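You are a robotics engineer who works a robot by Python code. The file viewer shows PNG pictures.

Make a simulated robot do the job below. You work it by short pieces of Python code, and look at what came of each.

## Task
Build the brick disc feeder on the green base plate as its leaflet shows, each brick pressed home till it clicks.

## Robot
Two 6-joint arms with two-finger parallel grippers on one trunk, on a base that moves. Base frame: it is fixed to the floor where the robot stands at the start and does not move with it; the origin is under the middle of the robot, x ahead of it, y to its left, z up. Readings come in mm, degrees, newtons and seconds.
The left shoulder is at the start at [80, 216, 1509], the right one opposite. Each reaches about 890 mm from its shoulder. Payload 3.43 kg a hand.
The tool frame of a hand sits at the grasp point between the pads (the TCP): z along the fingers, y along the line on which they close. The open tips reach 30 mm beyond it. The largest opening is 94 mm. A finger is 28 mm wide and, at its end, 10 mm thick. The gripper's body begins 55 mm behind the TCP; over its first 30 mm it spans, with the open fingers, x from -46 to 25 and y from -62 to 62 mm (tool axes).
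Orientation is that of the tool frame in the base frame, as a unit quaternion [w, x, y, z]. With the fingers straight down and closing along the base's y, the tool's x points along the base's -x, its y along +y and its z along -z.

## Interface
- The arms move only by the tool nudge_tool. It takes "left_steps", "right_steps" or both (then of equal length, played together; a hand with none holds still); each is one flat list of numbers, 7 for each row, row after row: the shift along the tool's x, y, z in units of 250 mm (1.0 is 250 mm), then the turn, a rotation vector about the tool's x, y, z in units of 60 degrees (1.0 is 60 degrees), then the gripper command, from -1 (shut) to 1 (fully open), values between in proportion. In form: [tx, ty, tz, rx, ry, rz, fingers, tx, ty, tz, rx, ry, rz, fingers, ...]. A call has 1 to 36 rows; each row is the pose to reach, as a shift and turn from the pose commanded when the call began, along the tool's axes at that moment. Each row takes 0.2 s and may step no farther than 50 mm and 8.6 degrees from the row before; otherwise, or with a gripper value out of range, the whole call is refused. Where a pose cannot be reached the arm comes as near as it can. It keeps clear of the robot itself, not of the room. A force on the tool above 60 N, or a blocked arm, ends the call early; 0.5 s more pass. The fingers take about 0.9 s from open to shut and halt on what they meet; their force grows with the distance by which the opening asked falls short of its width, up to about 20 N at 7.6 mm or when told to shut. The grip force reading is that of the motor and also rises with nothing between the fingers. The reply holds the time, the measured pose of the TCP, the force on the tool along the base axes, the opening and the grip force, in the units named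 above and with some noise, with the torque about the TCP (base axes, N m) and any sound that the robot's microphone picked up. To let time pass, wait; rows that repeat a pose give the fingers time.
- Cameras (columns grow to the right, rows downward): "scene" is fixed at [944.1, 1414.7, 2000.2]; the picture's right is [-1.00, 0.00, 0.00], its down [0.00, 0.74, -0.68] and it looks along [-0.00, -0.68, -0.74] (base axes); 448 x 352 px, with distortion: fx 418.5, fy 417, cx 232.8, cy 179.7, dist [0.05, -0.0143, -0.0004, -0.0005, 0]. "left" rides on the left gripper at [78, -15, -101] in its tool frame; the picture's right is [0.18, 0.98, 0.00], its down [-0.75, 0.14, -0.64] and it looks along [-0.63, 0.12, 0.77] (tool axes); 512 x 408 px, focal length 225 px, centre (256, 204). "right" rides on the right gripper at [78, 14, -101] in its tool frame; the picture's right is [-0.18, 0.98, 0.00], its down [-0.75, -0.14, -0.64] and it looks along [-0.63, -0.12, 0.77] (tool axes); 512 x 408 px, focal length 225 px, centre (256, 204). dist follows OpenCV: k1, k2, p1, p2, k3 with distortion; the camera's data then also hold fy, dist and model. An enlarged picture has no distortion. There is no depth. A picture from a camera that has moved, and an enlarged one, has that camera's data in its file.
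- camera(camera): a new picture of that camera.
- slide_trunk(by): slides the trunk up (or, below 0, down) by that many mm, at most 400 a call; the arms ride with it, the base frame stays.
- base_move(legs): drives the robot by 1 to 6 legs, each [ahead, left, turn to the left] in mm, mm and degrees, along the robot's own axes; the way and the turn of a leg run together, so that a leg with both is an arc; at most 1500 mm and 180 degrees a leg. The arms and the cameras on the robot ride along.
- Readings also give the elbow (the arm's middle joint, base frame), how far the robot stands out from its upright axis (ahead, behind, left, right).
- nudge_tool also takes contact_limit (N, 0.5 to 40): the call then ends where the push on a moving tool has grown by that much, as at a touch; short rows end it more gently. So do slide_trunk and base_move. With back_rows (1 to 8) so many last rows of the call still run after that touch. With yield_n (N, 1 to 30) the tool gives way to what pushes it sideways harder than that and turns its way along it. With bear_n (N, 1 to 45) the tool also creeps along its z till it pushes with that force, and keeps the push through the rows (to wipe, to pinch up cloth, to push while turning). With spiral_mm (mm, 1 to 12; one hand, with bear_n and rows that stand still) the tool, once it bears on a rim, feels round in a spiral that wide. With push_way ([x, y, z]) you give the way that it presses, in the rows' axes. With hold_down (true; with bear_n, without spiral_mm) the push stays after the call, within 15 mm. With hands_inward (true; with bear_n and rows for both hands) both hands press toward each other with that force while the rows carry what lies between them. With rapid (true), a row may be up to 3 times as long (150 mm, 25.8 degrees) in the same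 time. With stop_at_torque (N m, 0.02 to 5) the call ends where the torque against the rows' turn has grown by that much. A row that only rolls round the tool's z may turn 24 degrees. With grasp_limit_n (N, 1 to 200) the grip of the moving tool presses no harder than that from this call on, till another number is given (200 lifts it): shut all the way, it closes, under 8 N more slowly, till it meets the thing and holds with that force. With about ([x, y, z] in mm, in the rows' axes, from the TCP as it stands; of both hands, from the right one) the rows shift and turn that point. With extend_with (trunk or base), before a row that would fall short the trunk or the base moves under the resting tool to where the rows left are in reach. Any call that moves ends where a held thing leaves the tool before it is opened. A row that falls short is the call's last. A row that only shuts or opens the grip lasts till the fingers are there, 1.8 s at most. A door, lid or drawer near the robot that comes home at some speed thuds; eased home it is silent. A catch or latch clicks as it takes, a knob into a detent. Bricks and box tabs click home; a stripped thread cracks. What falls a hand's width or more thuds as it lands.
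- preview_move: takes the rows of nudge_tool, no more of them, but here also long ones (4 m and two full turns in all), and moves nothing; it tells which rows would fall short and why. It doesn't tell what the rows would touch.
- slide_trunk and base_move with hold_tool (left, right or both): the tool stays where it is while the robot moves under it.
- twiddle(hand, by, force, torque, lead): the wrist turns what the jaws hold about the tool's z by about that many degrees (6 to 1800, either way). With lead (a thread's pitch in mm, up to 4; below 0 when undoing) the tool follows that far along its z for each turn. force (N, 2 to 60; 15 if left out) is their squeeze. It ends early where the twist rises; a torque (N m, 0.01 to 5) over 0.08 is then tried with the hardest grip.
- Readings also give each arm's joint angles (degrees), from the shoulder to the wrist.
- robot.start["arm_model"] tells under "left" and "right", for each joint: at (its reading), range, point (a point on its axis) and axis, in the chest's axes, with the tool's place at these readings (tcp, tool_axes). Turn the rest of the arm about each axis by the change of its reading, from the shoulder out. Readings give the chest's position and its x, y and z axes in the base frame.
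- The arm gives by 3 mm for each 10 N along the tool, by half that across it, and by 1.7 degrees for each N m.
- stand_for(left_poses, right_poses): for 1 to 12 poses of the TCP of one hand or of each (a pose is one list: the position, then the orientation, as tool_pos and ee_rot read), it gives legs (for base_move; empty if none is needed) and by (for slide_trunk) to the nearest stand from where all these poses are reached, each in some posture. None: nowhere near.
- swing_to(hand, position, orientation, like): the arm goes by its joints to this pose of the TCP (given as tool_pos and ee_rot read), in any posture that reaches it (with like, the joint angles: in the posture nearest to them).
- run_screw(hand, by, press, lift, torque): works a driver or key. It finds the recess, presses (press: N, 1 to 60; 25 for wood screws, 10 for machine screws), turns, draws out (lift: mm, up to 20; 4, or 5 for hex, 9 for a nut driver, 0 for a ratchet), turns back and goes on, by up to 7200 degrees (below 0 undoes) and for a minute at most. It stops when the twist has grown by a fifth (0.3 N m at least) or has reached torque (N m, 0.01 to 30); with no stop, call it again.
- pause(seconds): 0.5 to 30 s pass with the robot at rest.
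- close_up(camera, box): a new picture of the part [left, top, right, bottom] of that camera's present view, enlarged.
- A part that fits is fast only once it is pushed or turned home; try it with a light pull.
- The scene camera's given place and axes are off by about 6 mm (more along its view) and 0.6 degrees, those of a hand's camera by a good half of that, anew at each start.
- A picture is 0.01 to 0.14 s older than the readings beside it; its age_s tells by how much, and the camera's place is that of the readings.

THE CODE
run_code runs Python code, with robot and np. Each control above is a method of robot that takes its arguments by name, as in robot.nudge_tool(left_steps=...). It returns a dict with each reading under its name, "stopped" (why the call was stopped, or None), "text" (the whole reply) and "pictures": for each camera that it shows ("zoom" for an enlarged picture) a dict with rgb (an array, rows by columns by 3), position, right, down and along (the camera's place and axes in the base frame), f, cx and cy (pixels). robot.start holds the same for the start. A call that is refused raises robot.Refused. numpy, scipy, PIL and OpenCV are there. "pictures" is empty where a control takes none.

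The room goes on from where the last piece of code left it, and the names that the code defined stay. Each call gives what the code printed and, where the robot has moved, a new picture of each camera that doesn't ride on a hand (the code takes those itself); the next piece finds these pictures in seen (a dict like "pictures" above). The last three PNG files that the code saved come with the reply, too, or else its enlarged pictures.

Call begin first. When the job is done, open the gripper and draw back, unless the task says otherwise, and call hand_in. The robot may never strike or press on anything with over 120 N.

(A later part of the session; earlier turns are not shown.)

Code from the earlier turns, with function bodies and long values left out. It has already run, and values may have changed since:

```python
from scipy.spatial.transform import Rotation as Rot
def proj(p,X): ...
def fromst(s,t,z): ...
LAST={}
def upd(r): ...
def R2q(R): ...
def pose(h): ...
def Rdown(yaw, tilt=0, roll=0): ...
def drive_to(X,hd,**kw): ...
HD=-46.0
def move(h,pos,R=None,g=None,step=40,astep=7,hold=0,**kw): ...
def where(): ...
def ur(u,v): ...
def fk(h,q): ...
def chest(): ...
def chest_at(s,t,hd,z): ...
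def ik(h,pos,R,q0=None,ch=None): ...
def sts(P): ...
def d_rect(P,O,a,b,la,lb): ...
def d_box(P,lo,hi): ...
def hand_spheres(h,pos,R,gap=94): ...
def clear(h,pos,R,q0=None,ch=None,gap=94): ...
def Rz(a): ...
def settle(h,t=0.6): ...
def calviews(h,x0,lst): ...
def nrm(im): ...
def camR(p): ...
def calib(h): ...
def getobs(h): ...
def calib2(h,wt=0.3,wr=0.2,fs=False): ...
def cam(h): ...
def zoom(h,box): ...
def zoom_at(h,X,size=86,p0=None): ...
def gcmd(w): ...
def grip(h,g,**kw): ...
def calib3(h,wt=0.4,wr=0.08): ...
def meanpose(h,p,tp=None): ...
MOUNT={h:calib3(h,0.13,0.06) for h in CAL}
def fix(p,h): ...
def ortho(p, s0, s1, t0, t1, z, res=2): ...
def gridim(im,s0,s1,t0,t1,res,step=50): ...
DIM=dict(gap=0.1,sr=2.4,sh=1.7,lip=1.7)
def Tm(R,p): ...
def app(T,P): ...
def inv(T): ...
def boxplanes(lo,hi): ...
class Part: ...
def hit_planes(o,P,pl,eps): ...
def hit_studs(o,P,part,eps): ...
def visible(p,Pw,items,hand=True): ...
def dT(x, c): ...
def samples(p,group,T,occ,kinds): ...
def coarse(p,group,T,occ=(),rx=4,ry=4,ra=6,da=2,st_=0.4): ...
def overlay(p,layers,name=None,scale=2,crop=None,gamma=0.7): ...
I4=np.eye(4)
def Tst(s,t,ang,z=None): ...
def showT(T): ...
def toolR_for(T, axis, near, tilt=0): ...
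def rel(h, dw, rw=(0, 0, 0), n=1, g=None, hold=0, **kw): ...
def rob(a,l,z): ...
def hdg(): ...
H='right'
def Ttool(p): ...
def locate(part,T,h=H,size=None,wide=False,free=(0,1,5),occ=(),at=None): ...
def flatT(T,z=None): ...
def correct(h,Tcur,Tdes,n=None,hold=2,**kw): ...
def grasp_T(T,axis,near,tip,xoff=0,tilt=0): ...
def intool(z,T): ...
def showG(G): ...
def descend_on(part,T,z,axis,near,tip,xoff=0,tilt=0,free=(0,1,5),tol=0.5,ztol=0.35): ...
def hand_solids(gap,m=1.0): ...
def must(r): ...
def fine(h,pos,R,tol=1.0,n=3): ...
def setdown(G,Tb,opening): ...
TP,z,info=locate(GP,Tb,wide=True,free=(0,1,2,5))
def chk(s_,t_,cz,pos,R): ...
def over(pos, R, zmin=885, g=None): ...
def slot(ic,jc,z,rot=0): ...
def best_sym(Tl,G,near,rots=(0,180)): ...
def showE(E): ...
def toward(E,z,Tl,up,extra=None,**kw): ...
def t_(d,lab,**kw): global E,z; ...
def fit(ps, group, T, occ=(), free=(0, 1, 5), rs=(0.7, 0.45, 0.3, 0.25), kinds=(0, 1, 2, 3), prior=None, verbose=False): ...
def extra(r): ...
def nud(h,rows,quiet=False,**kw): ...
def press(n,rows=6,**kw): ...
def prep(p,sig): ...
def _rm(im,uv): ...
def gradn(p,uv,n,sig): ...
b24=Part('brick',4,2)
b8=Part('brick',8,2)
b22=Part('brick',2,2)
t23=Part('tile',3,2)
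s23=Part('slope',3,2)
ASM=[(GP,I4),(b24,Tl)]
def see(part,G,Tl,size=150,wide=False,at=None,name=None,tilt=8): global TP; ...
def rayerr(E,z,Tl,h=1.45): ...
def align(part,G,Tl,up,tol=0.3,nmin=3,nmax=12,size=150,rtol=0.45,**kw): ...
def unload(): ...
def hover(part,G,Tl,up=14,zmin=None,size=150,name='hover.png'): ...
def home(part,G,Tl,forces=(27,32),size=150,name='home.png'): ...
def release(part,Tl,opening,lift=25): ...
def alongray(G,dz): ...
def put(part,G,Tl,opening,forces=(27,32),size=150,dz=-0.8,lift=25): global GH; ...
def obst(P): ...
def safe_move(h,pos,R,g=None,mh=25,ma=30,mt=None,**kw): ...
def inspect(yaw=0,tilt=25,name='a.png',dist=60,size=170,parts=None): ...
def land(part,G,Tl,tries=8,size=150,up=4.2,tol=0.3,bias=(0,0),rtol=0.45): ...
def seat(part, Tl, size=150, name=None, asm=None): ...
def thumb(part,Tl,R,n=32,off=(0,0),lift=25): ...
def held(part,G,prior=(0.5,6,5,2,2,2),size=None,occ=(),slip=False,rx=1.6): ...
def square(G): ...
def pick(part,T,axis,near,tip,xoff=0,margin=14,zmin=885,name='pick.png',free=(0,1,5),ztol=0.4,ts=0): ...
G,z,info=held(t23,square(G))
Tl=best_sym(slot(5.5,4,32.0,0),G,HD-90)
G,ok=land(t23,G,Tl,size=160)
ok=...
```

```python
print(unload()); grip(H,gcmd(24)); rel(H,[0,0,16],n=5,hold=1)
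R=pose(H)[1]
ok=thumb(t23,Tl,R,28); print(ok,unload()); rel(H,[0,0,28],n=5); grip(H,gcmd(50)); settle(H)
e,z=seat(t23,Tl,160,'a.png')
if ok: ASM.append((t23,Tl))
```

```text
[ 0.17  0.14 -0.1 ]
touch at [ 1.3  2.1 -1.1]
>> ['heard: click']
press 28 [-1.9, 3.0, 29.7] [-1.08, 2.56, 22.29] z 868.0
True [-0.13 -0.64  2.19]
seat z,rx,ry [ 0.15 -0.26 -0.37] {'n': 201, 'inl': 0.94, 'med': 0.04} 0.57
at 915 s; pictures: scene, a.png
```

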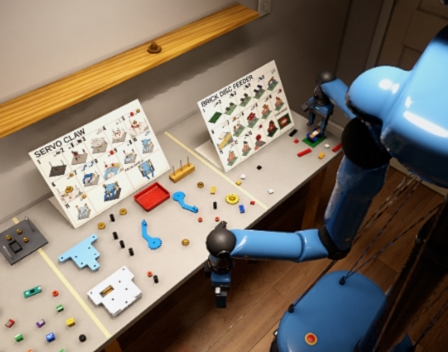

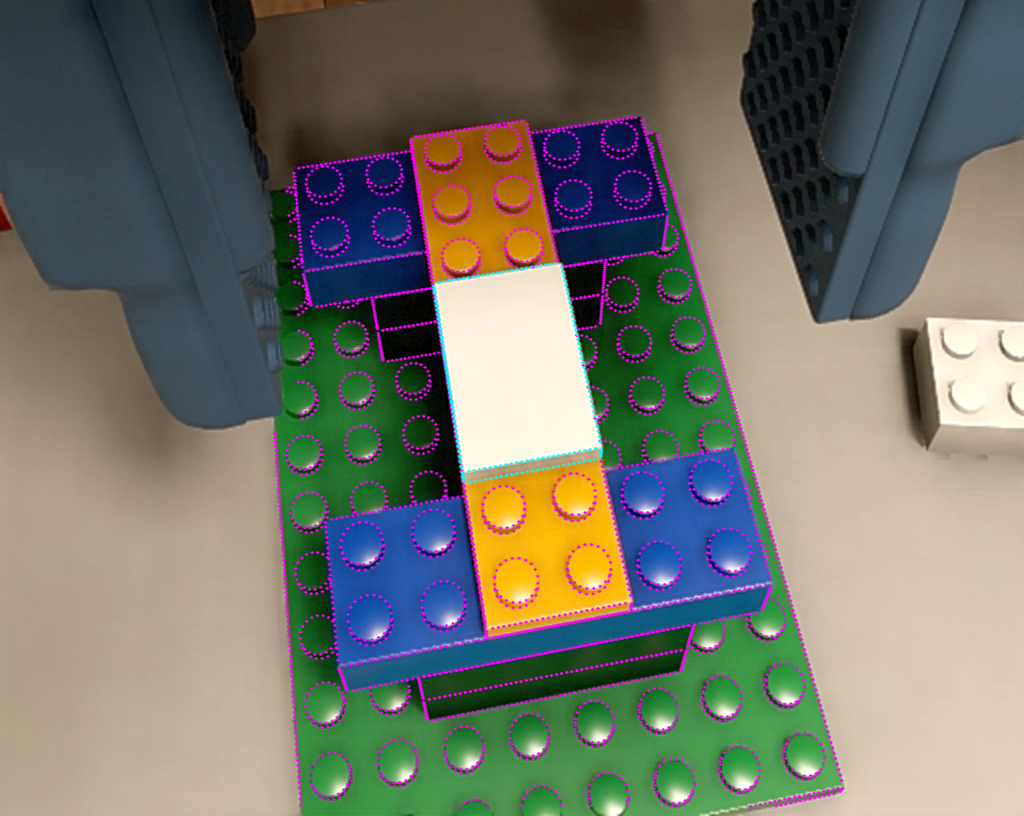

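```python
def land(part,G,Tl,tries=8,size=150,up=4.2,tol=0.3,bias=(0,0),rtol=0.45,nb=None):
    # bias in the plate's axes; nb: heights of neighbours' tops it might land on
    Tb=Tm(np.eye(3),[bias[0],bias[1],0])@Tl
    for k in range(tries):
        E,z=align(part,G,Tb,up,tol=tol,nmin=0,nmax=20,size=size,rtol=rtol)
        upd(robot.slide_trunk(by=-float(np.clip(E[2,3]-1.2,1,3.4)))); f=settle(H,0.5)[H+'_mean force']
        for j in range(6):
            if f[2]>1.5: break
            upd(robot.slide_trunk(by=-0.8)); f=settle(H,0.5)[H+'_mean force']
        E,z,info=see(part,G,Tl,size); e=rayerr(E,z,Tl,1.38); print(' touch',k,showE(E),'ray',e.round(2),info['inl'],f)
        if np.linalg.norm(e)<0.22 and E[2,3]<2.4: return alongray(G,E[2,3]-1.38),True
        if nb is not None and abs(E[2,3]-nb)<0.7: print('  on the neighbour'); hz=nb
        elif abs(E[2,3]-1.8)<1.2: G=alongray(G,0.8*(E[2,3]-1.8)); hz=1.8
        else: print('odd touch height'); see(part,G,Tl,size,name='bad.png'); upd(robot.slide_trunk(by=3)); return G,False
        upd(robot.slide_trunk(by=float(np.clip(up-hz+0.3*max(0,f[2]),1,3.4)))); settle(H,0.5)
    return G,False
must(safe_move(H,pose(H)[0]*[1,1,0]+[0,0,900],pose(H)[1],mh=15))
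must(safe_move(H,fromst(230,60,900),Rdown(HD-45),mh=15))
drive_to(fromst(450,-378,0),None); where()
G=pick(b22,Tst(490,158,0),'y',HD-90,3.3,free=(0,1,5),name='pick.png',margin=12)
```

```text
base [ 452.35 -378.32    0.  ] -46.6 L [ 930.76 -119.36  926.7 ] R [280.15  99.03 900.1 ] chest z 1417.1
found [490.94 158.93 800.3   -0.39   0.     0.  ] 0.72
12 [   0.19    0.35   44.39 -179.7    -0.16   -0.04] 0.8 [-0.35, 0.28, 0.05]
2.5 [   0.02    0.06   36.54 -179.72   -0.08    0.04] 0.83 [0.0, -0.08, -0.15]
0 [  1.3   -0.73  32.25 179.73   0.22   0.28] 0.74 [0.13, -0.09, -0.27]
0 [ -0.83  -0.46  34.56 179.86   0.26  -0.39] 0.82 [-0.01, 0.07, -0.12]
0 [   0.67   -0.45   33.13 -179.67   -0.12    0.04] 0.83 [-0.05, 0.02, 0.3]
gap 15.3 20.2 [0.5, 0.4, -0.5]
held [   0.27   -0.26   33.28 -179.32   -0.24    0.07] 0.87 15.2
at 931 s; pictures: scene, pick.png
```

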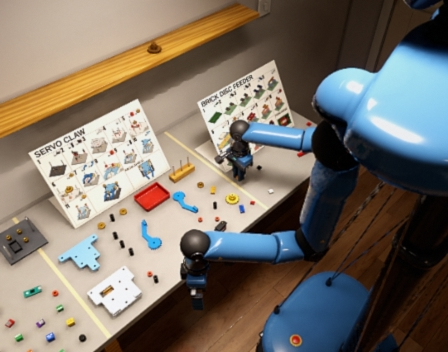

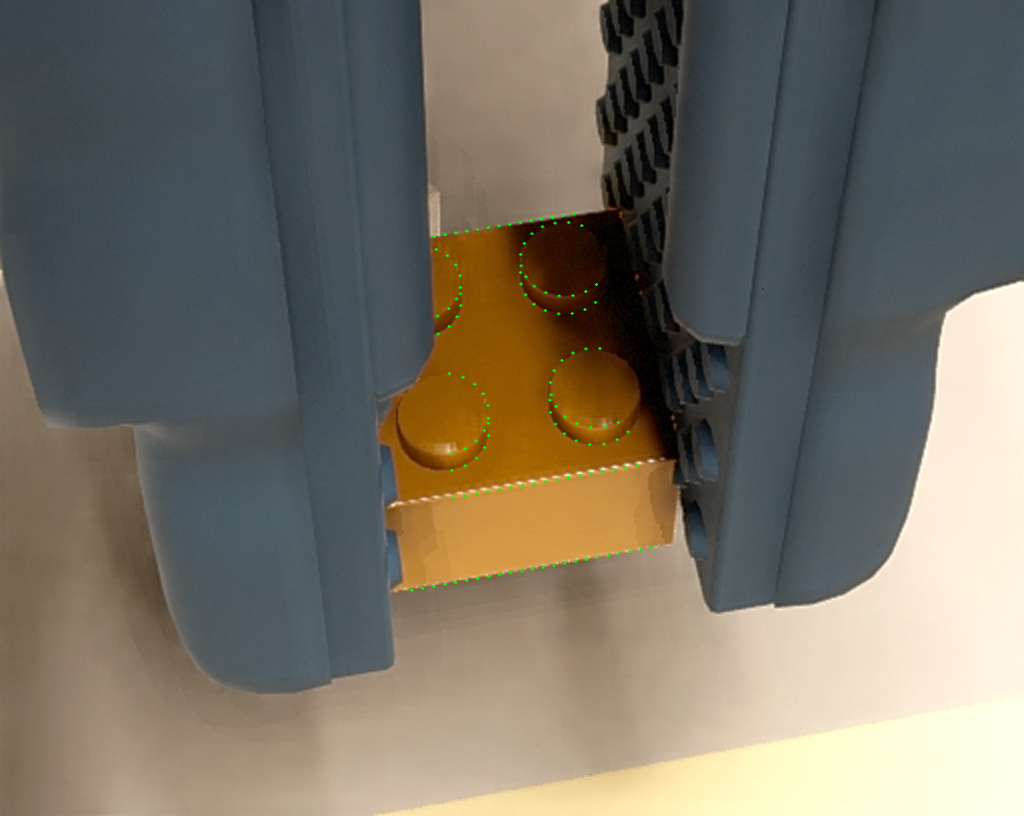

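```python
Tl=best_sym(slot(3,4,32.0,0),G,HD-90)
hover(b22,G,Tl,size=160,name=None)
G,ok=land(b22,G,Tl,size=160,up=4.7,bias=(-0.12,0),nb=3.2); print(ok)
if ok:
    ok,G2=home(b22,G,Tl,(20,),160)
    if ok: release(b22,Tl,24)
```

```text
hover [ 2.04  1.25 13.18 -0.27 -0.2   0.01] {'n': 1896, 'inl': 0.55, 'med': 0.088}
aligned after 15 [ 0.1  -0.06  4.21 -0.02  0.11 -0.01] 0.55
 touch 0 [ 0.09  0.05  1.19 -0.11  0.09  0.52] ray [-0.02  0.07] 0.57 [-0.48, 0.42, 2.23]
True
>> ['heard: click']
press 20 [-1.6, 2.6, 20.6] [-1.47, 1.84, 15.31] z 868.4
  G [   0.38   -0.24   33.11 -179.49   -0.18    0.12] E [-0.06  0.1  -0.07  0.22 -0.02  0.41] ray0 [-0.1  0.1]
unload [-0.06 -0.63  2.61]
at 960 s; pictures: scene, home.png
```

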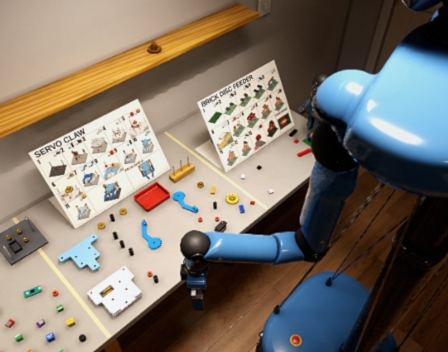

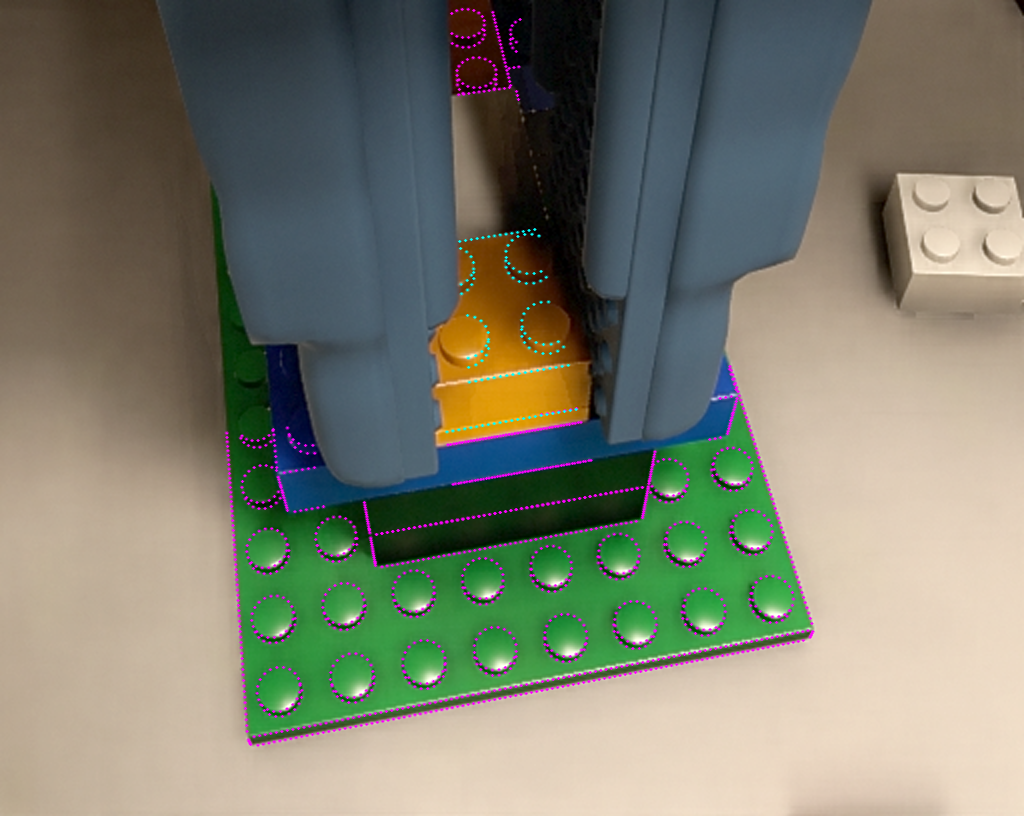

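```python
G=pick(s23,Tst(452,171,214),'y',HD-56,2.0,xoff=3.5,free=(0,1,5),name='pick.png',margin=12)
Tl=slot(8.5,4,32.0,0); D=TP@Tl@inv(G); print(np.degrees(np.arctan2(-D[1,0],-D[0,0]))-HD, clear(H,D[:3,3],D[:3,:3],gap=20))
```

```text
found [ 451.47  170.8   800.3  -147.33    0.      0.  ] 0.63
12 [-4.14  0.32 43.39  0.95 -0.08  0.09] 0.59 [-0.01, -0.28, 0.14]
2.5 [-3.93  0.28 34.11 -0.03 -0.13  0.09] 0.61 [0.35, -0.19, -0.34]
0 [-3.33 -0.21 33.41 -0.13 -0.05  0.04] 0.61 [0.16, -0.06, -0.17]
0 [-3.16  0.28 31.81 -0.19 -0.13  0.13] 0.63 [0.14, -0.11, 0.18]
gap 14.8 20.7 [-0.4, -0.9, -0.1]
held [-2.52 -0.2  31.86  0.26  0.61  0.16] 0.8 14.8
89.13044458000587 {'err': np.float64(0.0), 'q': array([  23.,   16.,    0.,   80.,   -1.,  -96., -113.]), 'hand': {'leaf': 99, 'strut': 162, 'leaf2': 594, 'pins': 457, 'shelf': 315, 'wall': 436, 'table': 37}, 'arm': {'leaf': 179, 'strut': 193, 'leaf2': 634, 'pins': 491, 'shelf': 315, 'wall': 444, 'table': 217}}
at 971 s; pictures: scene, pick.png
```

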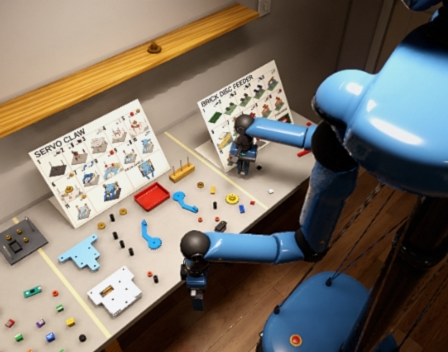

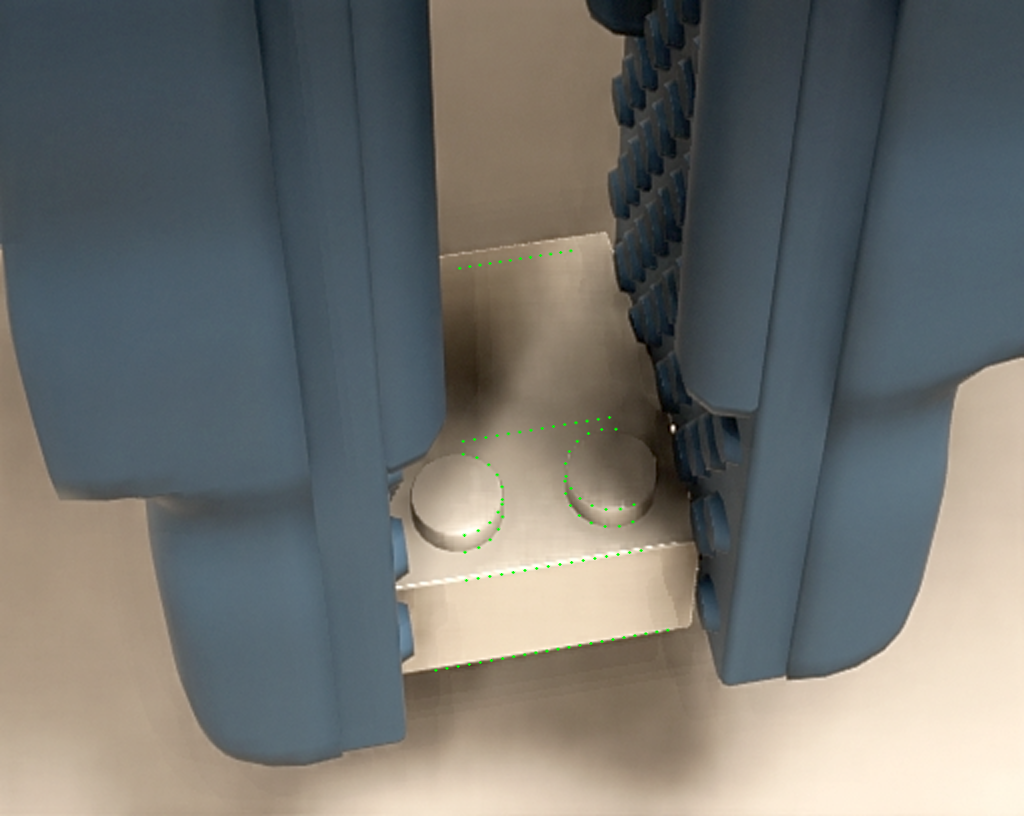

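```python
for lip in(2.4,2.8,3.2,3.6):
    DIM['lip']=lip; s_=Part('slope',3,2); G2,z,info=held(s_,square(G),prior=(0.3,5,3,3,3,1.5)); print(lip,showG(G2),info)
DIM['lip']=3.2; s23=Part('slope',3,2); s22=Part('slope',2,2)
G,z,info=held(s23,square(G),prior=(0.3,5,3,1.5,1.5,1.5)); print(showG(G),info); overlay(z,[([(s23,Ttool(z)@G)],(0,255,0))],'a.png',scale=1)
hover(s23,G,Tl,size=160)
```

```text
2.4 [-2.49 -0.2  31.96  0.4   0.18  0.06] {'n': 101, 'inl': 0.66, 'med': 0.074}
2.8 [-2.51 -0.2  31.9   0.36  0.22  0.05] {'n': 101, 'inl': 0.65, 'med': 0.066}
3.2 [-2.5  -0.2  31.86  0.39  0.31  0.06] {'n': 101, 'inl': 0.71, 'med': 0.069}
3.6 [-2.45 -0.28 31.94 -0.44  0.16  0.02] {'n': 102, 'inl': 0.7, 'med': 0.057}
[-2.58 -0.22 31.89  0.18  0.77  0.08] {'n': 101, 'inl': 0.85, 'med': 0.039}
hover [ 0.03  1.93 13.97  0.11 -0.04  1.76] {'n': 1793, 'inl': 0.42, 'med': 0.077}
at 977 s; pictures: scene, a.png, hover.png
```

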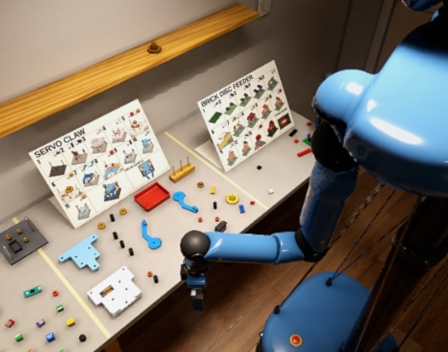

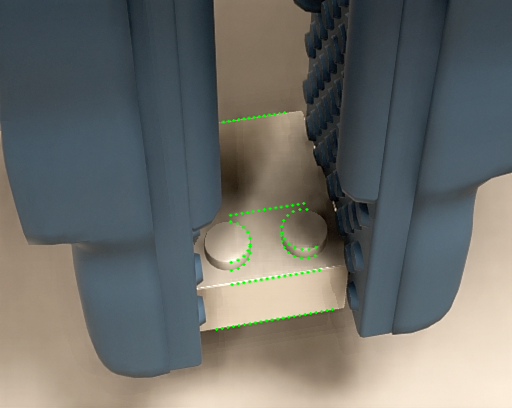

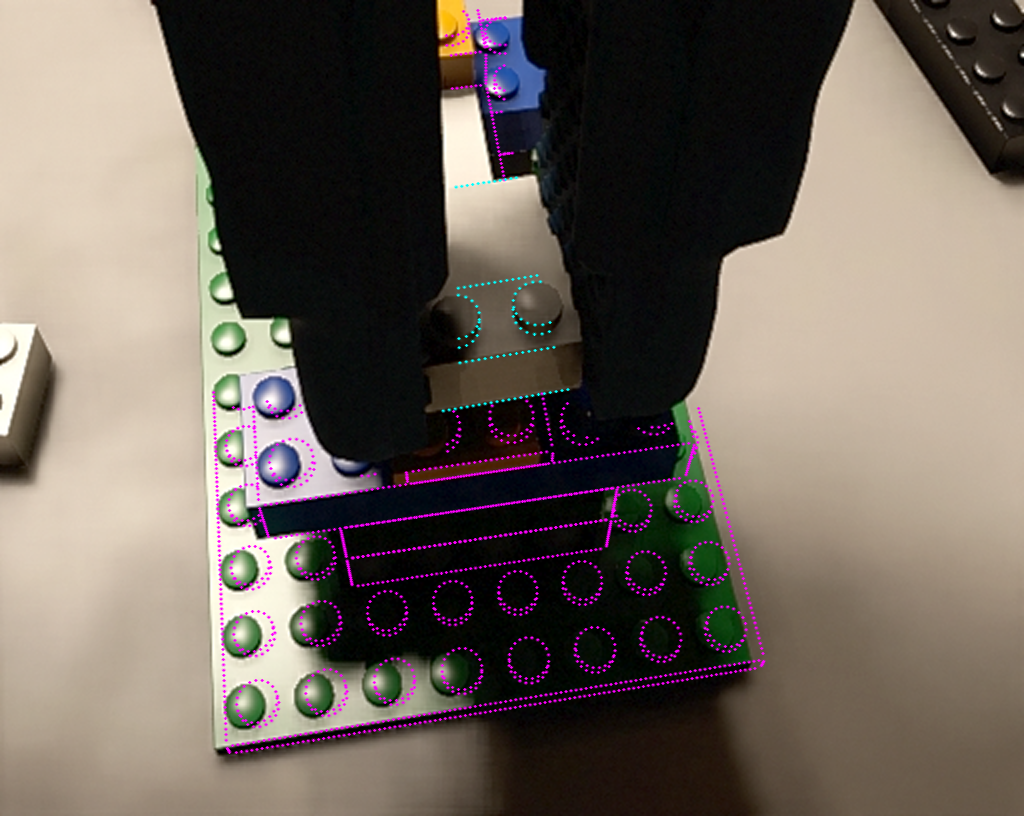

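```python
def coarse_k(p,group,T,occ=(),rx=4,ry=4,ra=6,da=2,st_=0.4,K_=4):
    P,uv,n,K=samples(p,group,T,occ,(0,1,2))
    if len(P)>900: k=np.random.RandomState(0).choice(len(P),900,replace=False); P,n=P[k],n[k]
    sig=max(1.2,round(p['f']/np.linalg.norm(T[:3,3]-p['position'])*0.25,1)); c=P.mean(0)*[1,1,0]
    G_=np.array([(x,y,0) for x in np.arange(-rx,rx+.01,st_) for y in np.arange(-ry,ry+.01,st_)]); out=[]
    for a in np.arange(-ra,ra+.01,da):
        uv=proj(p,app(T,((P-c)@Rz(a).T+c)[None]+G_[:,None])); sc=np.sqrt(gradn(p,uv,n[None],sig)).mean(1)
        out+=[(s_,g_,a) for s_,g_ in zip(sc,G_)]
    out.sort(key=lambda o:-o[0]); keep=[]
    for o in out:
        if all(np.linalg.norm(o[1]-k[1])>0.9 for k in keep): keep.append(o)
        if len(keep)>=K_: break
    return [T@Tm(Rz(a),g_+c-Rz(a)@c) for s_,g_,a in keep]
def score(p,group,T,occ):
    P,uv,n,K=samples(p,group,T,occ,(0,1,2)); return float(np.sqrt(gradn(p,uv[None],n[None],1.0)).mean())
def see(part,G,Tl,size=150,wide=False,at=None,name=None,tilt=8):
    global TP
    p0=cam(H); X=app(TP@Tl,[0,0,0]) if at is None else at
    z=zoom_at(H,X+p0['toolR']@[6,0,0],size,p0); occ=[(part,Ttool(z)@G)] if part is not None else []
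    res=[]
    for T in coarse_k(z,ASM,TP,occ,rx=4.8 if wide else 3.2,ry=4.8 if wide else 3.2,ra=3 if wide else 0.8,da=0.6 if wide else 0.8,K_=4 if wide else 2):
        T,info=fit(z,ASM,T,occ,free=(0,1,2,5)); T,info=fit(z,ASM,T,occ,free=range(6),rs=(0.35,0.28,0.25),prior=(0,0,0,tilt*3,tilt*3,0))
        info['sc']=round(score(z,ASM,T,occ),3); res.append((T,info))
        if not wide and info['inl']>0.52: break
    T,info=max(res,key=lambda r:r[1]['sc']*(0.5+r[1]['inl']))
    if wide: print('  starts',[(r[1]['sc'],r[1]['inl']) for r in res])
    z['TP']=T; z['G']=G
    if info['inl']>0.3: TP=flatT(T,T[2,3])
    lay=[([(a,T@b) for a,b in ASM],(255,0,255))]+([(occ,(0,255,255))] if occ else [])
    if name: overlay(z,lay,name)
    return (inv(T@Tl)@Ttool(z)@G if occ else None),z,info
print(showT(TP))
TP=flatT(TP)
E,z,info=see(s23,G,Tl,160,wide=True,name='a.png'); print(showE(E),info,showT(z['TP']))
```

```text
[ 71.77 112.75 799.92  -2.47   0.     0.  ]
  starts [(0.965, 0.56), (0.965, 0.56), (0.667, 0.33), (0.693, 0.41)]
[ 0.08  3.39 14.12  0.11 -0.02  1.8 ] {'n': 1823, 'inl': 0.56, 'med': 0.074, 'sc': 0.965} [ 71.86 111.3  799.76  -2.5   -0.05  -0.  ]
at 977 s; pictures: a.png
```

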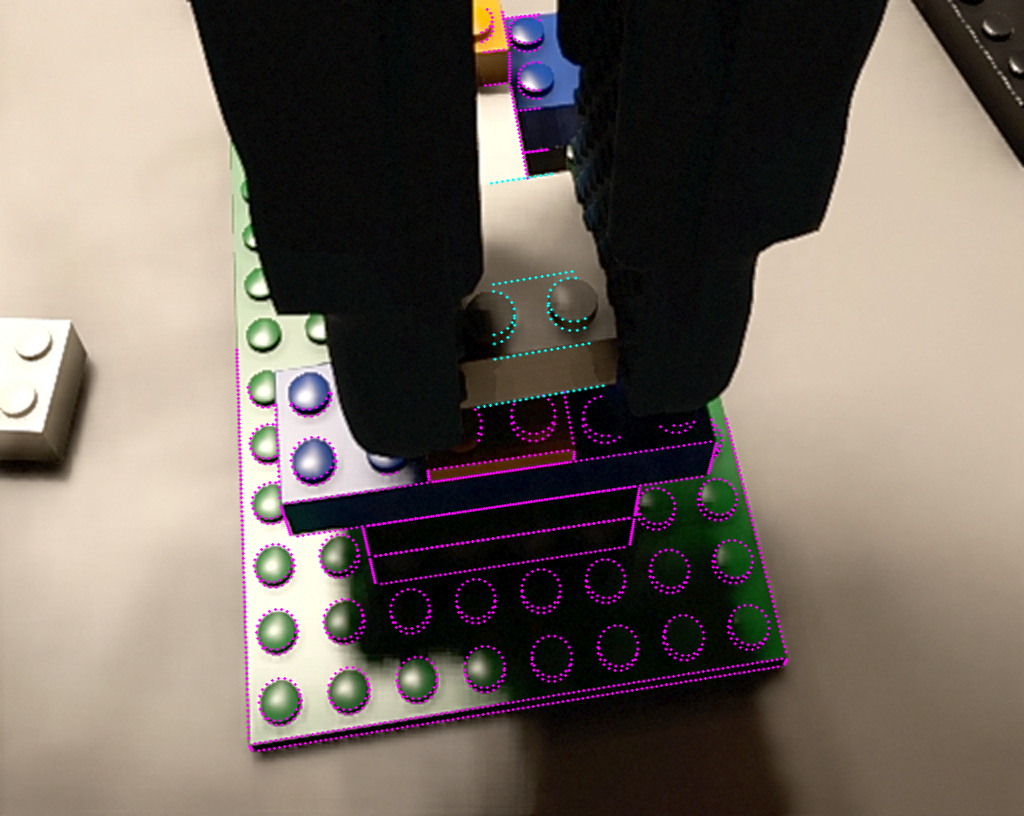

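```python
G,ok=land(s23,G,Tl,size=160,up=4.7,bias=(0.12,0),nb=3.2); print(ok)
if ok:
    ok,G2=home(s23,G,Tl,(24,),160)
    if ok: release(s23,Tl,24)
```

```text
aligned after 5 [ 0.16 -0.19  4.87  0.   -0.07  0.12] 0.55
 touch 0 [-0.02  0.03  1.36 -0.01 -0.04  0.64] ray [-0.02  0.03] 0.55 [-0.44, 0.22, 2.44]
True
press 24 [-1.7, 1.6, 23.4] [-1.25, 1.69, 18.45] z 868.5
  G [-2.6  -0.22 31.88  0.09  0.66 -0.05] E [-0.09  0.01 -0.1   0.24 -0.22  0.44] ray0 [-0.03  0.  ]
at 986 s; pictures: scene, home.png
```

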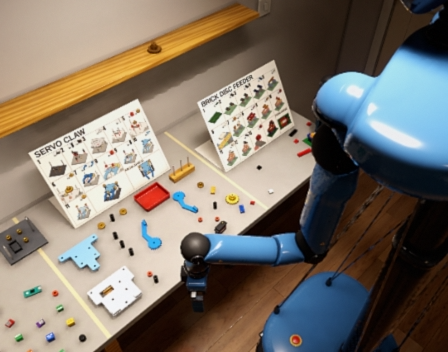

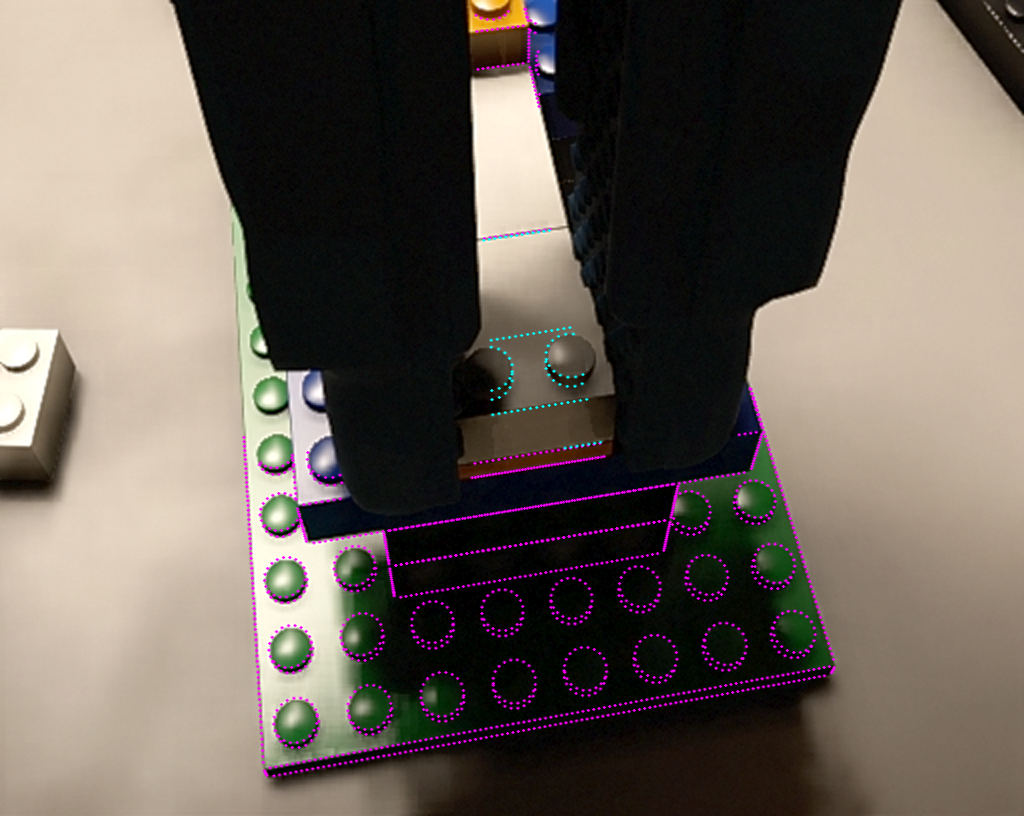

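```python
r=press(27,rows=8); ok=any('click' in l for l in extra(r)); print(ok)
if ok: release(s23,Tl,24)
```

```text
>> ['heard: click']
press 27 [-3.4, 3.0, 27.4] [-2.43, 3.09, 26.63] z 868.4
True
unload [-0.45 -0.17  0.84]
at 995 s; pictures: scene
```

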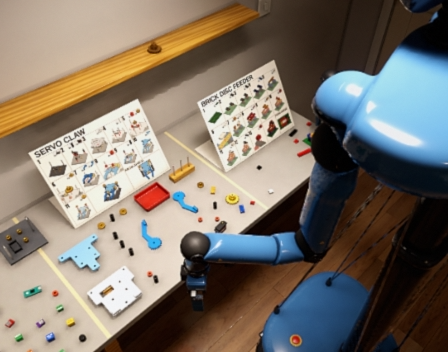

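```python
def alongside(part,G,Tl,away,htop,size=160,to=5.0):
    # come down beside a taller neighbour, a little away from it (plate axes)
    To=Tm(np.eye(3),[away[0],away[1],0])@Tl
    E,z=align(part,G,To,htop+3,tol=0.6,nmin=0,nmax=10,size=size,rtol=0.35)
    d=E[2,3]-to; r=rel(H,[0,0,-d],n=int(d/0.8)+1,contact_limit=2.5); settle(H,0.5)
    E,z,info=see(part,G,Tl,size); print('alongside',showE(E),info['inl'],r['stopped'])
    return E[2,3]<to+1.6
G=pick(b8,Tst(172.5,90.5,-12.6),'x',HD,3.3,xoff=-7.5,margin=9,free=(0,1,2,5),name='pick.png',zmin=905)
Tl=best_sym(slot(6,6,28.8,0),G,HD)
hover(b8,G,Tl,up=21,size=190)
```

```text
found [172.22  90.19 800.3  -12.66   0.     0.  ] 0.54
12 [ 7.38  0.22 46.35 90.13 -0.25 -0.03] 0.76 [-0.09, -0.12, -0.13]
2.5 [ 8.15  0.64 35.21 89.69  0.53 -0.16] 0.74 [0.1, -0.09, 0.06]
0 [ 7.57 -0.14 33.03 90.18 -0.19  0.  ] 0.76 [-0.17, -0.1, -0.01]
gap 62.8 19.7 [-1.2, 0.4, 0.9]
held [ 7.49 -0.3  33.65 89.96 -0.51  0.37] 0.88 62.8
  starts [(1.148, 0.46), (1.013, 0.26), (0.811, 0.31), (0.769, 0.22)]
hover [-1.93  2.84 21.79 -0.04  0.04 -0.04] {'n': 3747, 'inl': 0.46, 'med': 0.101, 'sc': 1.148}
at 1010 s; pictures: scene, pick.png, hover.png
```

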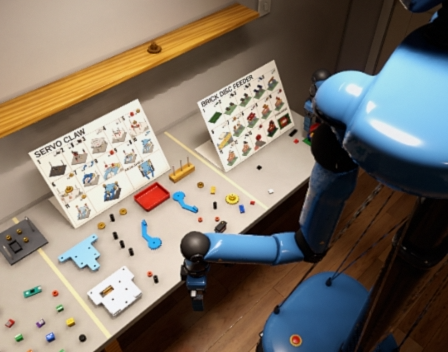

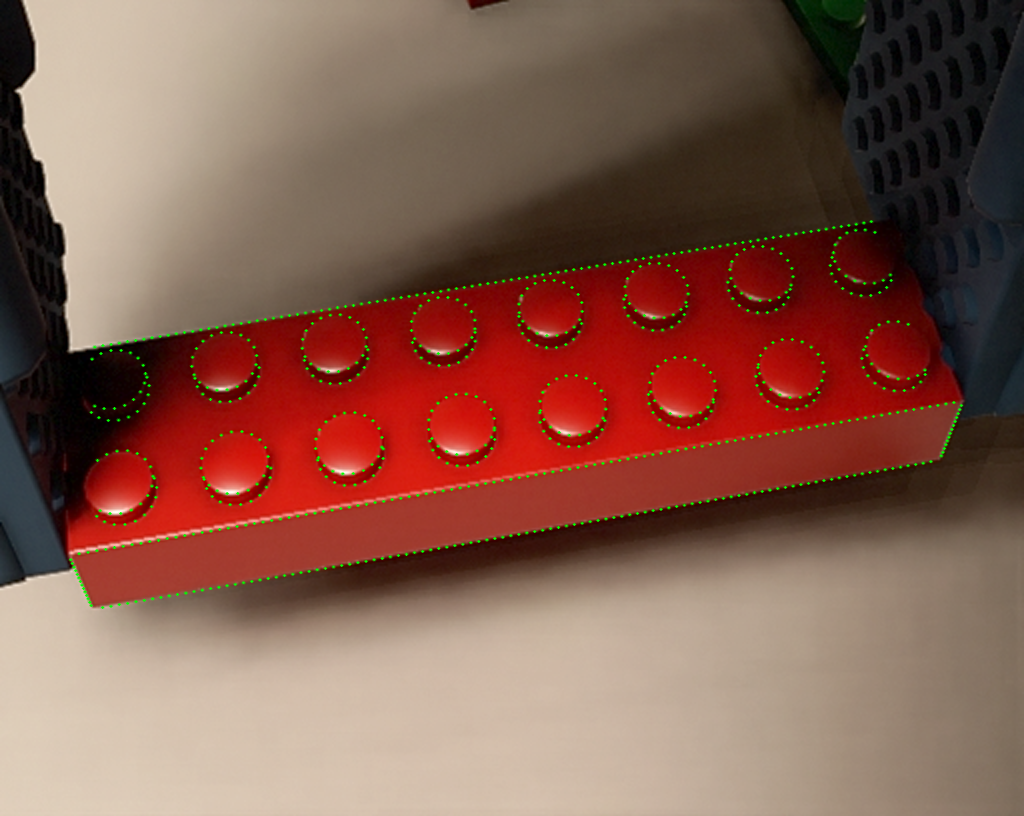

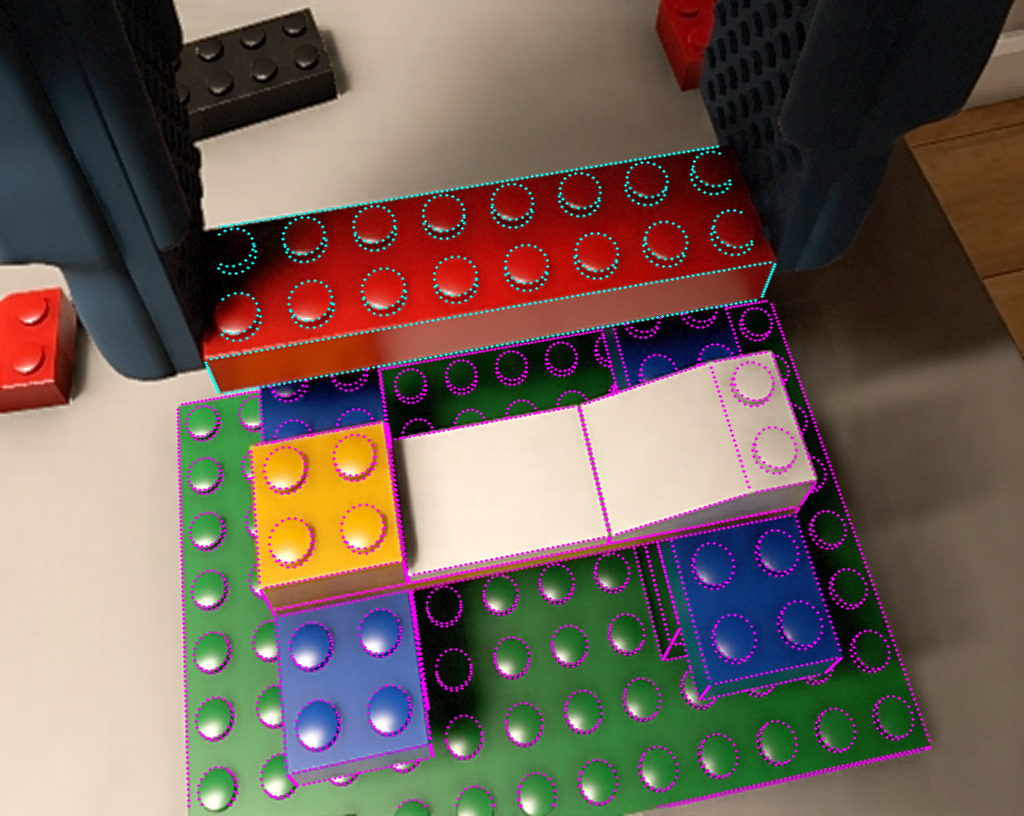

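```python
def home(part,G,Tl,forces=(27,32),size=150,name='home.png'):
    ok=False
    for n in forces:
        r=press(n,rows=9); ok=any('click' in l for l in extra(r))
        G,z2,info=held(part,G,slip=True,occ=[(a,TP@b) for a,b in ASM])
        E,z,info=see(part,G,Tl,size,name=name); print('  G',showG(G),'E',showE(E),'ray0',rayerr(E,z,Tl,0).round(2))
        if ok or G[2,3]<31: break
    return ok,G
ok=alongside(b8,G,Tl,(0,1.6),14.6,size=180)
if ok:
    G,ok=land(b8,G,Tl,size=180,up=4.6,bias=(0,0.1),nb=3.2,rtol=0.35); print(ok)
if ok:
    ok,G2=home(b8,G,Tl,(31,),180)
    if ok: release(b8,Tl,72)
```

```text
aligned after 6 [-0.06 -0.16 17.35 -0.    0.03 -0.02] 0.51
alongside [-0.82  2.37  3.27 -0.02  0.04 -0.03] 0.55 None
aligned after 5 [ 0.03 -0.22  4.43 -0.02 -0.   -0.08] 0.55
 touch 0 [-0.01  0.64  1.51 -0.11 -0.08 -0.08] ray [0.   0.71] 0.55 [-0.56, -0.07, 2.45]
aligned after 3 [ 0.22 -0.2   4.63  0.15 -0.22  0.12] 0.56
 touch 1 [-0.03 -0.03  1.43  0.17 -0.21 -0.09] ray [-0.03 -0.  ] 0.54 [-0.29, 0.03, 3.18]
True
>> ['heard: click']
press 31 [-3.3, 3.9, 30.5] [-2.29, 2.59, 25.08] z 863.5
  G [ 7.63 -0.32 32.19 89.87 -0.48  0.04] E [ 0.07  0.22 -0.48 -0.04 -0.38 -0.18] ray0 [ 0.02 -0.03]
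unload [0.01 0.52 2.81]
at 1043 s; pictures: scene, home.png
```

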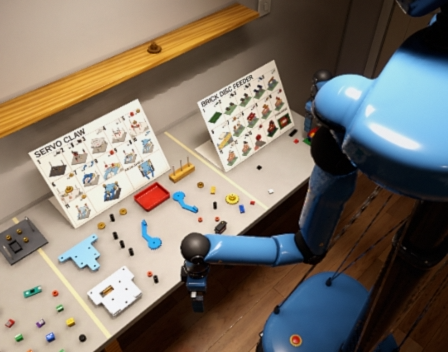

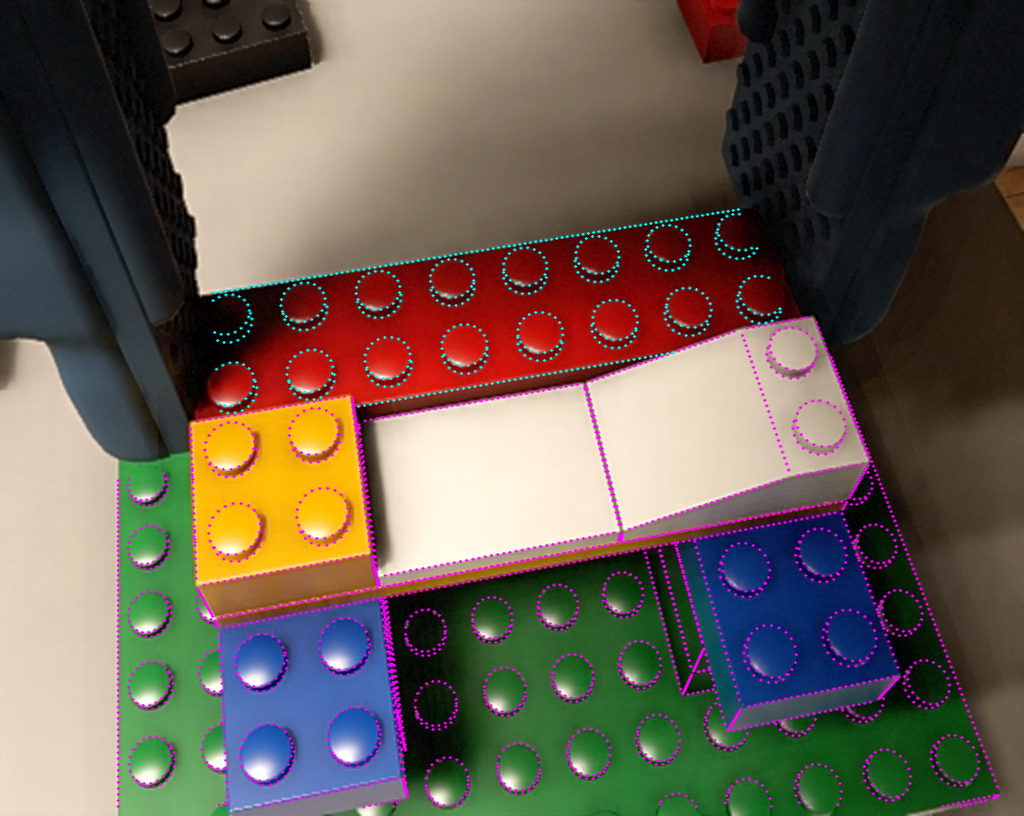

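```python
G=pick(b8,Tst(45.8,13.3,-0.4),'x',HD,3.3,xoff=7.5,margin=12,free=(0,1,2,5),name=None,zmin=905)
Tl=best_sym(slot(6,2,28.8,0),G,HD)
hover(b8,G,Tl,up=21,size=190,name=None)
ok=alongside(b8,G,Tl,(0,-1.6),14.6,size=180,to=6)
if ok:
    G,ok=land(b8,G,Tl,size=180,up=4.6,bias=(0,-0.1),nb=3.2,rtol=0.35); print(ok)
if ok:
    ok,G2=home(b8,G,Tl,(31,),180)
    if ok: release(b8,Tl,72)
```

```text
found [ 45.3   12.51 800.3   -0.39   0.     0.  ] 0.56
12 [-5.23 -0.19 45.32 90.29 -0.08 -0.21] 0.75 [0.34, -0.22, -0.25]
2.5 [-7.06  0.41 35.4  89.83  0.36  0.17] 0.72 [0.01, -0.08, -0.21]
0 [-7.59  0.8  33.78 90.32 -0.38  0.2 ] 0.74 [-0.12, 0.01, -0.42]
0 [-7.34 -0.55 33.52 89.87  0.   -0.15] 0.74 [0.03, -0.3, 0.01]
gap 62.5 19.9 [-0.1, -0.3, 1.0]
held [-7.87 -0.32 33.82 89.7  -0.18 -0.04] 0.78 62.5
  starts [(0.966, 0.45), (0.966, 0.45), (0.744, 0.31), (0.902, 0.35)]
hover [-0.21  0.96 20.87  0.04  0.02  0.03] {'n': 3155, 'inl': 0.45, 'med': 0.104, 'sc': 0.966}
aligned after 7 [ 0.56 -0.02 17.68  0.05  0.03  0.07] 0.5
alongside [ 0.03 -2.46  5.14 -0.   -0.01  0.06] 0.49 None
aligned after 11 [-0.12 -0.27  4.41 -0.05  0.    0.08] 0.5
 touch 0 [-0.09  0.    0.87  0.08 -0.15  0.06] ray [-0.14 -0.32] 0.5 [0.02, -0.24, 2.58]
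aligned after 8 [-0.27  0.08  4.24 -0.08  0.01 -0.15] 0.5
 touch 1 [ 0.    0.15  1.27 -0.03 -0.02 -0.12] ray [-0.01  0.08] 0.51 [0.34, -0.07, 1.65]
True
>> ['heard: click']
press 31 [-3.9, 2.9, 29.1] [-2.14, 3.12, 25.15] z 863.4
  G [-7.29 -0.29 32.11 89.7  -0.22 -0.68] E [ 0.06  0.17 -0.35 -0.03 -0.2  -0.12] ray0 [ 0.03 -0.06]
unload [ 0.83 -0.02  2.83]
at 1099 s; pictures: scene, home.png
```

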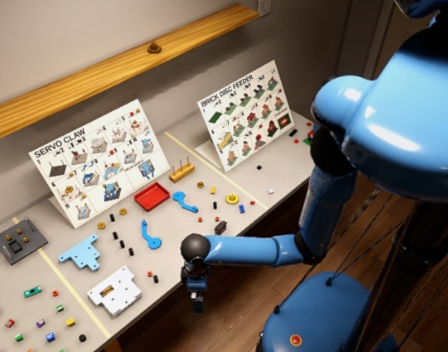

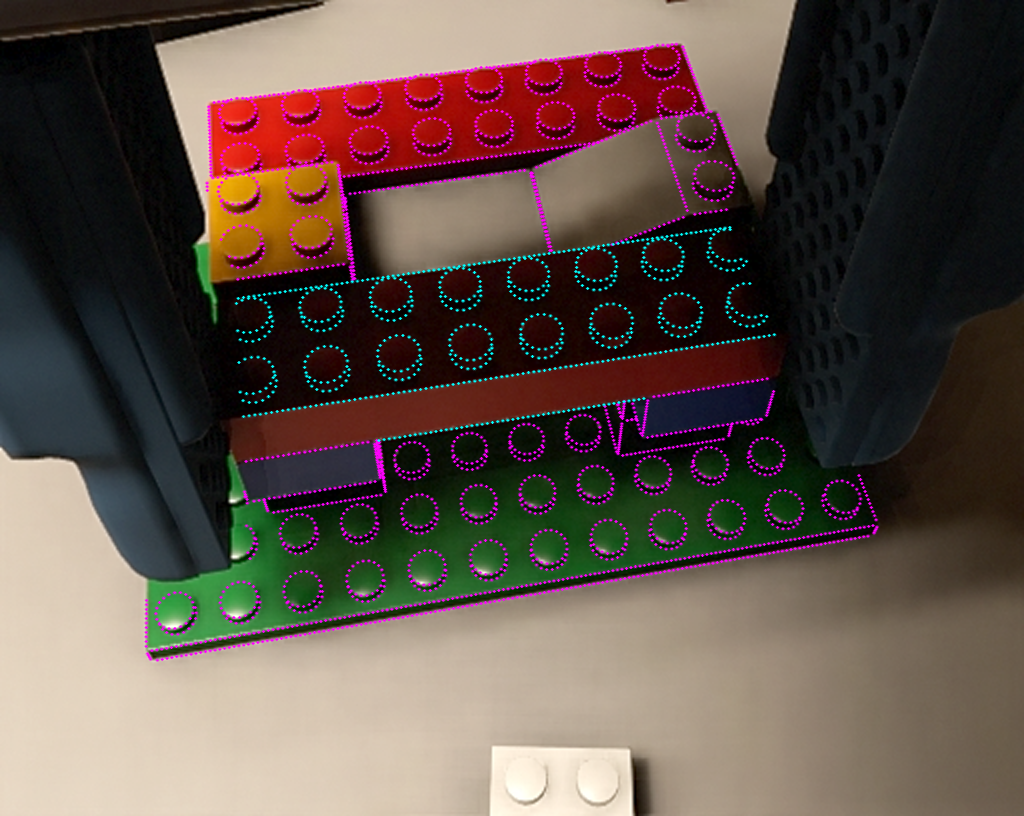

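```python
z=inspect(0,40,'a.png',dist=40,size=150,parts=[5,6,7,8,9,10,11,12])
```

```text
starts [(1.148, 0.51), (1.142, 0.48), (1.121, 0.41), (0.905, 0.29)]
build [ 70.95 110.89 798.49  -2.11  -0.     0.04] {'n': 4883, 'inl': 0.51, 'med': 0.092, 'sc': 1.148}
  part 5 [ 0.85 -0.08 -1.73] {'n': 102, 'inl': 0.61, 'med': 0.067}
  part 6 [ 0.84 -0.06 -1.63] {'n': 78, 'inl': 0.87, 'med': 0.041}
  part 7 hidden
  part 8 [ 0.17  0.58 -0.22] {'n': 70, 'inl': 0.63, 'med': 0.05}
  part 9 [ 0.18  0.83 -0.31] {'n': 227, 'inl': 0.58, 'med': 0.087}
  part 10 [0.25 0.77 0.12] {'n': 190, 'inl': 0.61, 'med': 0.049}
  part 11 [0.03 0.2  0.21] {'n': 520, 'inl': 0.49, 'med': 0.096}
  part 12 [ 0.04  0.34 -0.05] {'n': 828, 'inl': 0.55, 'med': 0.09}
at 1103 s; pictures: scene, a.png
```

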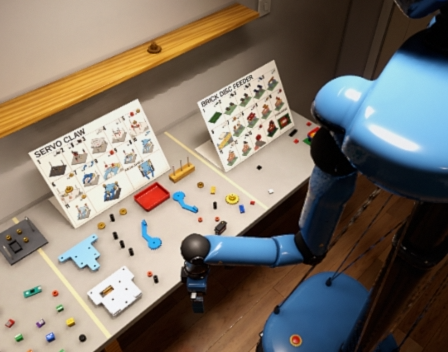

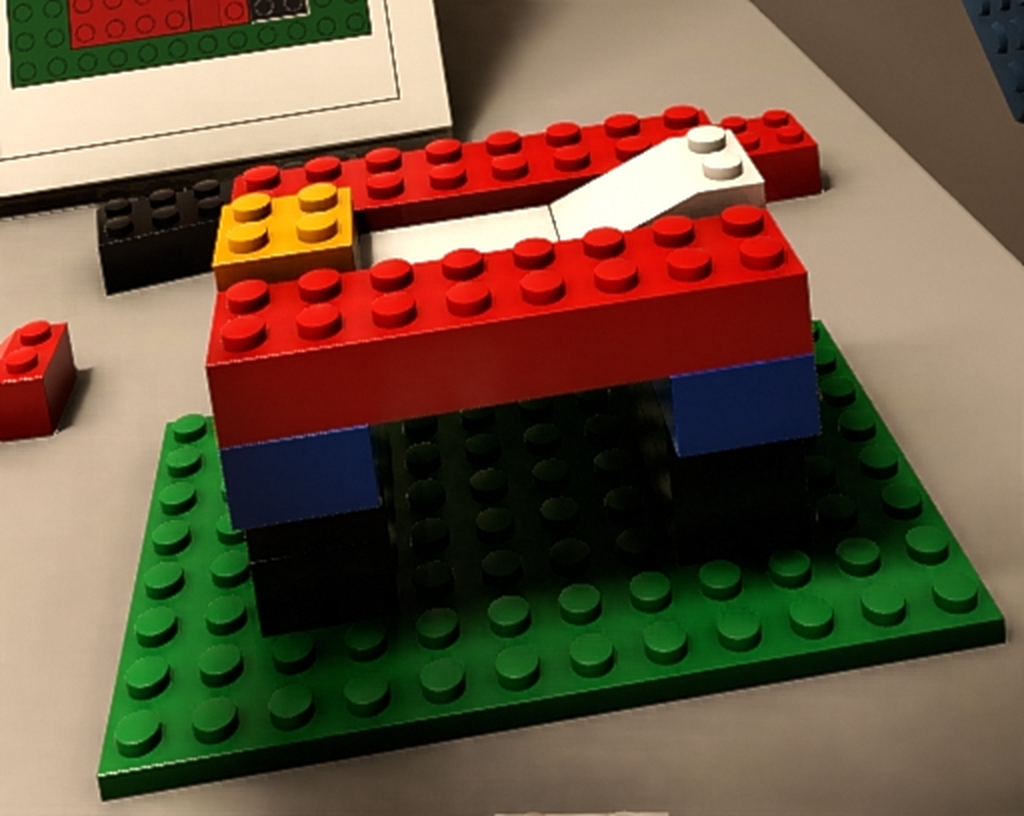

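```python
TP=flatT(TP)
G=pick(b24,Tst(136,29,8),'x',HD,3.6,xoff=-7.5,margin=12,free=(0,1,2,5),name=None,zmin=910)
Tl=best_sym(slot(8,6,38.4,0),G,HD)
hover(b24,G,Tl,up=14,size=180,name=None)
G,ok=land(b24,G,Tl,size=170,up=4.8,bias=(0,0.1),nb=3.2); print(ok)
if ok:
    ok,G2=home(b24,G,Tl,(31,),170)
    if ok: release(b24,Tl,40)
```

```text
found [136.98  29.41 800.3   11.22   0.     0.  ] 0.87
12 [ 7.33 -0.41 47.29 89.62 -0.31 -0.29] 0.81 [0.09, -0.39, -0.24]
2.5 [ 7.47  0.02 35.38 90.21  0.07  0.2 ] 0.8 [-0.22, 0.14, -0.12]
0 [ 7.68  0.1  34.07 89.62 -0.04  0.18] 0.81 [0.1, 0.3, 0.07]
0 [ 8.04  0.18 33.77 90.18  0.16 -0.54] 0.81 [0.18, -0.06, 0.1]
gap 30.8 20.6 [0.0, -0.4, 0.3]
held [ 7.51 -0.27 34.4  90.12 -0.15  0.04] 0.83 30.8
  starts [(1.23, 0.57), (0.867, 0.35), (0.839, 0.38), (0.802, 0.23)]
hover [-1.88 -1.39 12.89 -0.12 -0.07 -0.12] {'n': 2674, 'inl': 0.57, 'med': 0.079, 'sc': 1.23}
aligned after 3 [-0.21  0.11  4.54 -0.13 -0.1  -0.14] 0.62
 touch 0 [ 0.09  0.15  1.19 -0.06 -0.13 -0.06] ray [0.07 0.06] 0.63 [-0.48, 0.63, 2.93]
True
>> ['heard: click']
press 31 [-0.5, 2.6, 30.9] [-0.8, 1.17, 24.43] z 873.5
  G [ 7.64 -0.29 32.19 90.07 -0.07 -0.27] E [ 0.1   0.28 -0.6  -0.12 -0.23 -0.1 ] ray0 [ 0.04 -0.03]
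unload [1.09 0.   2.47]
at 1133 s; pictures: scene, home.png
```

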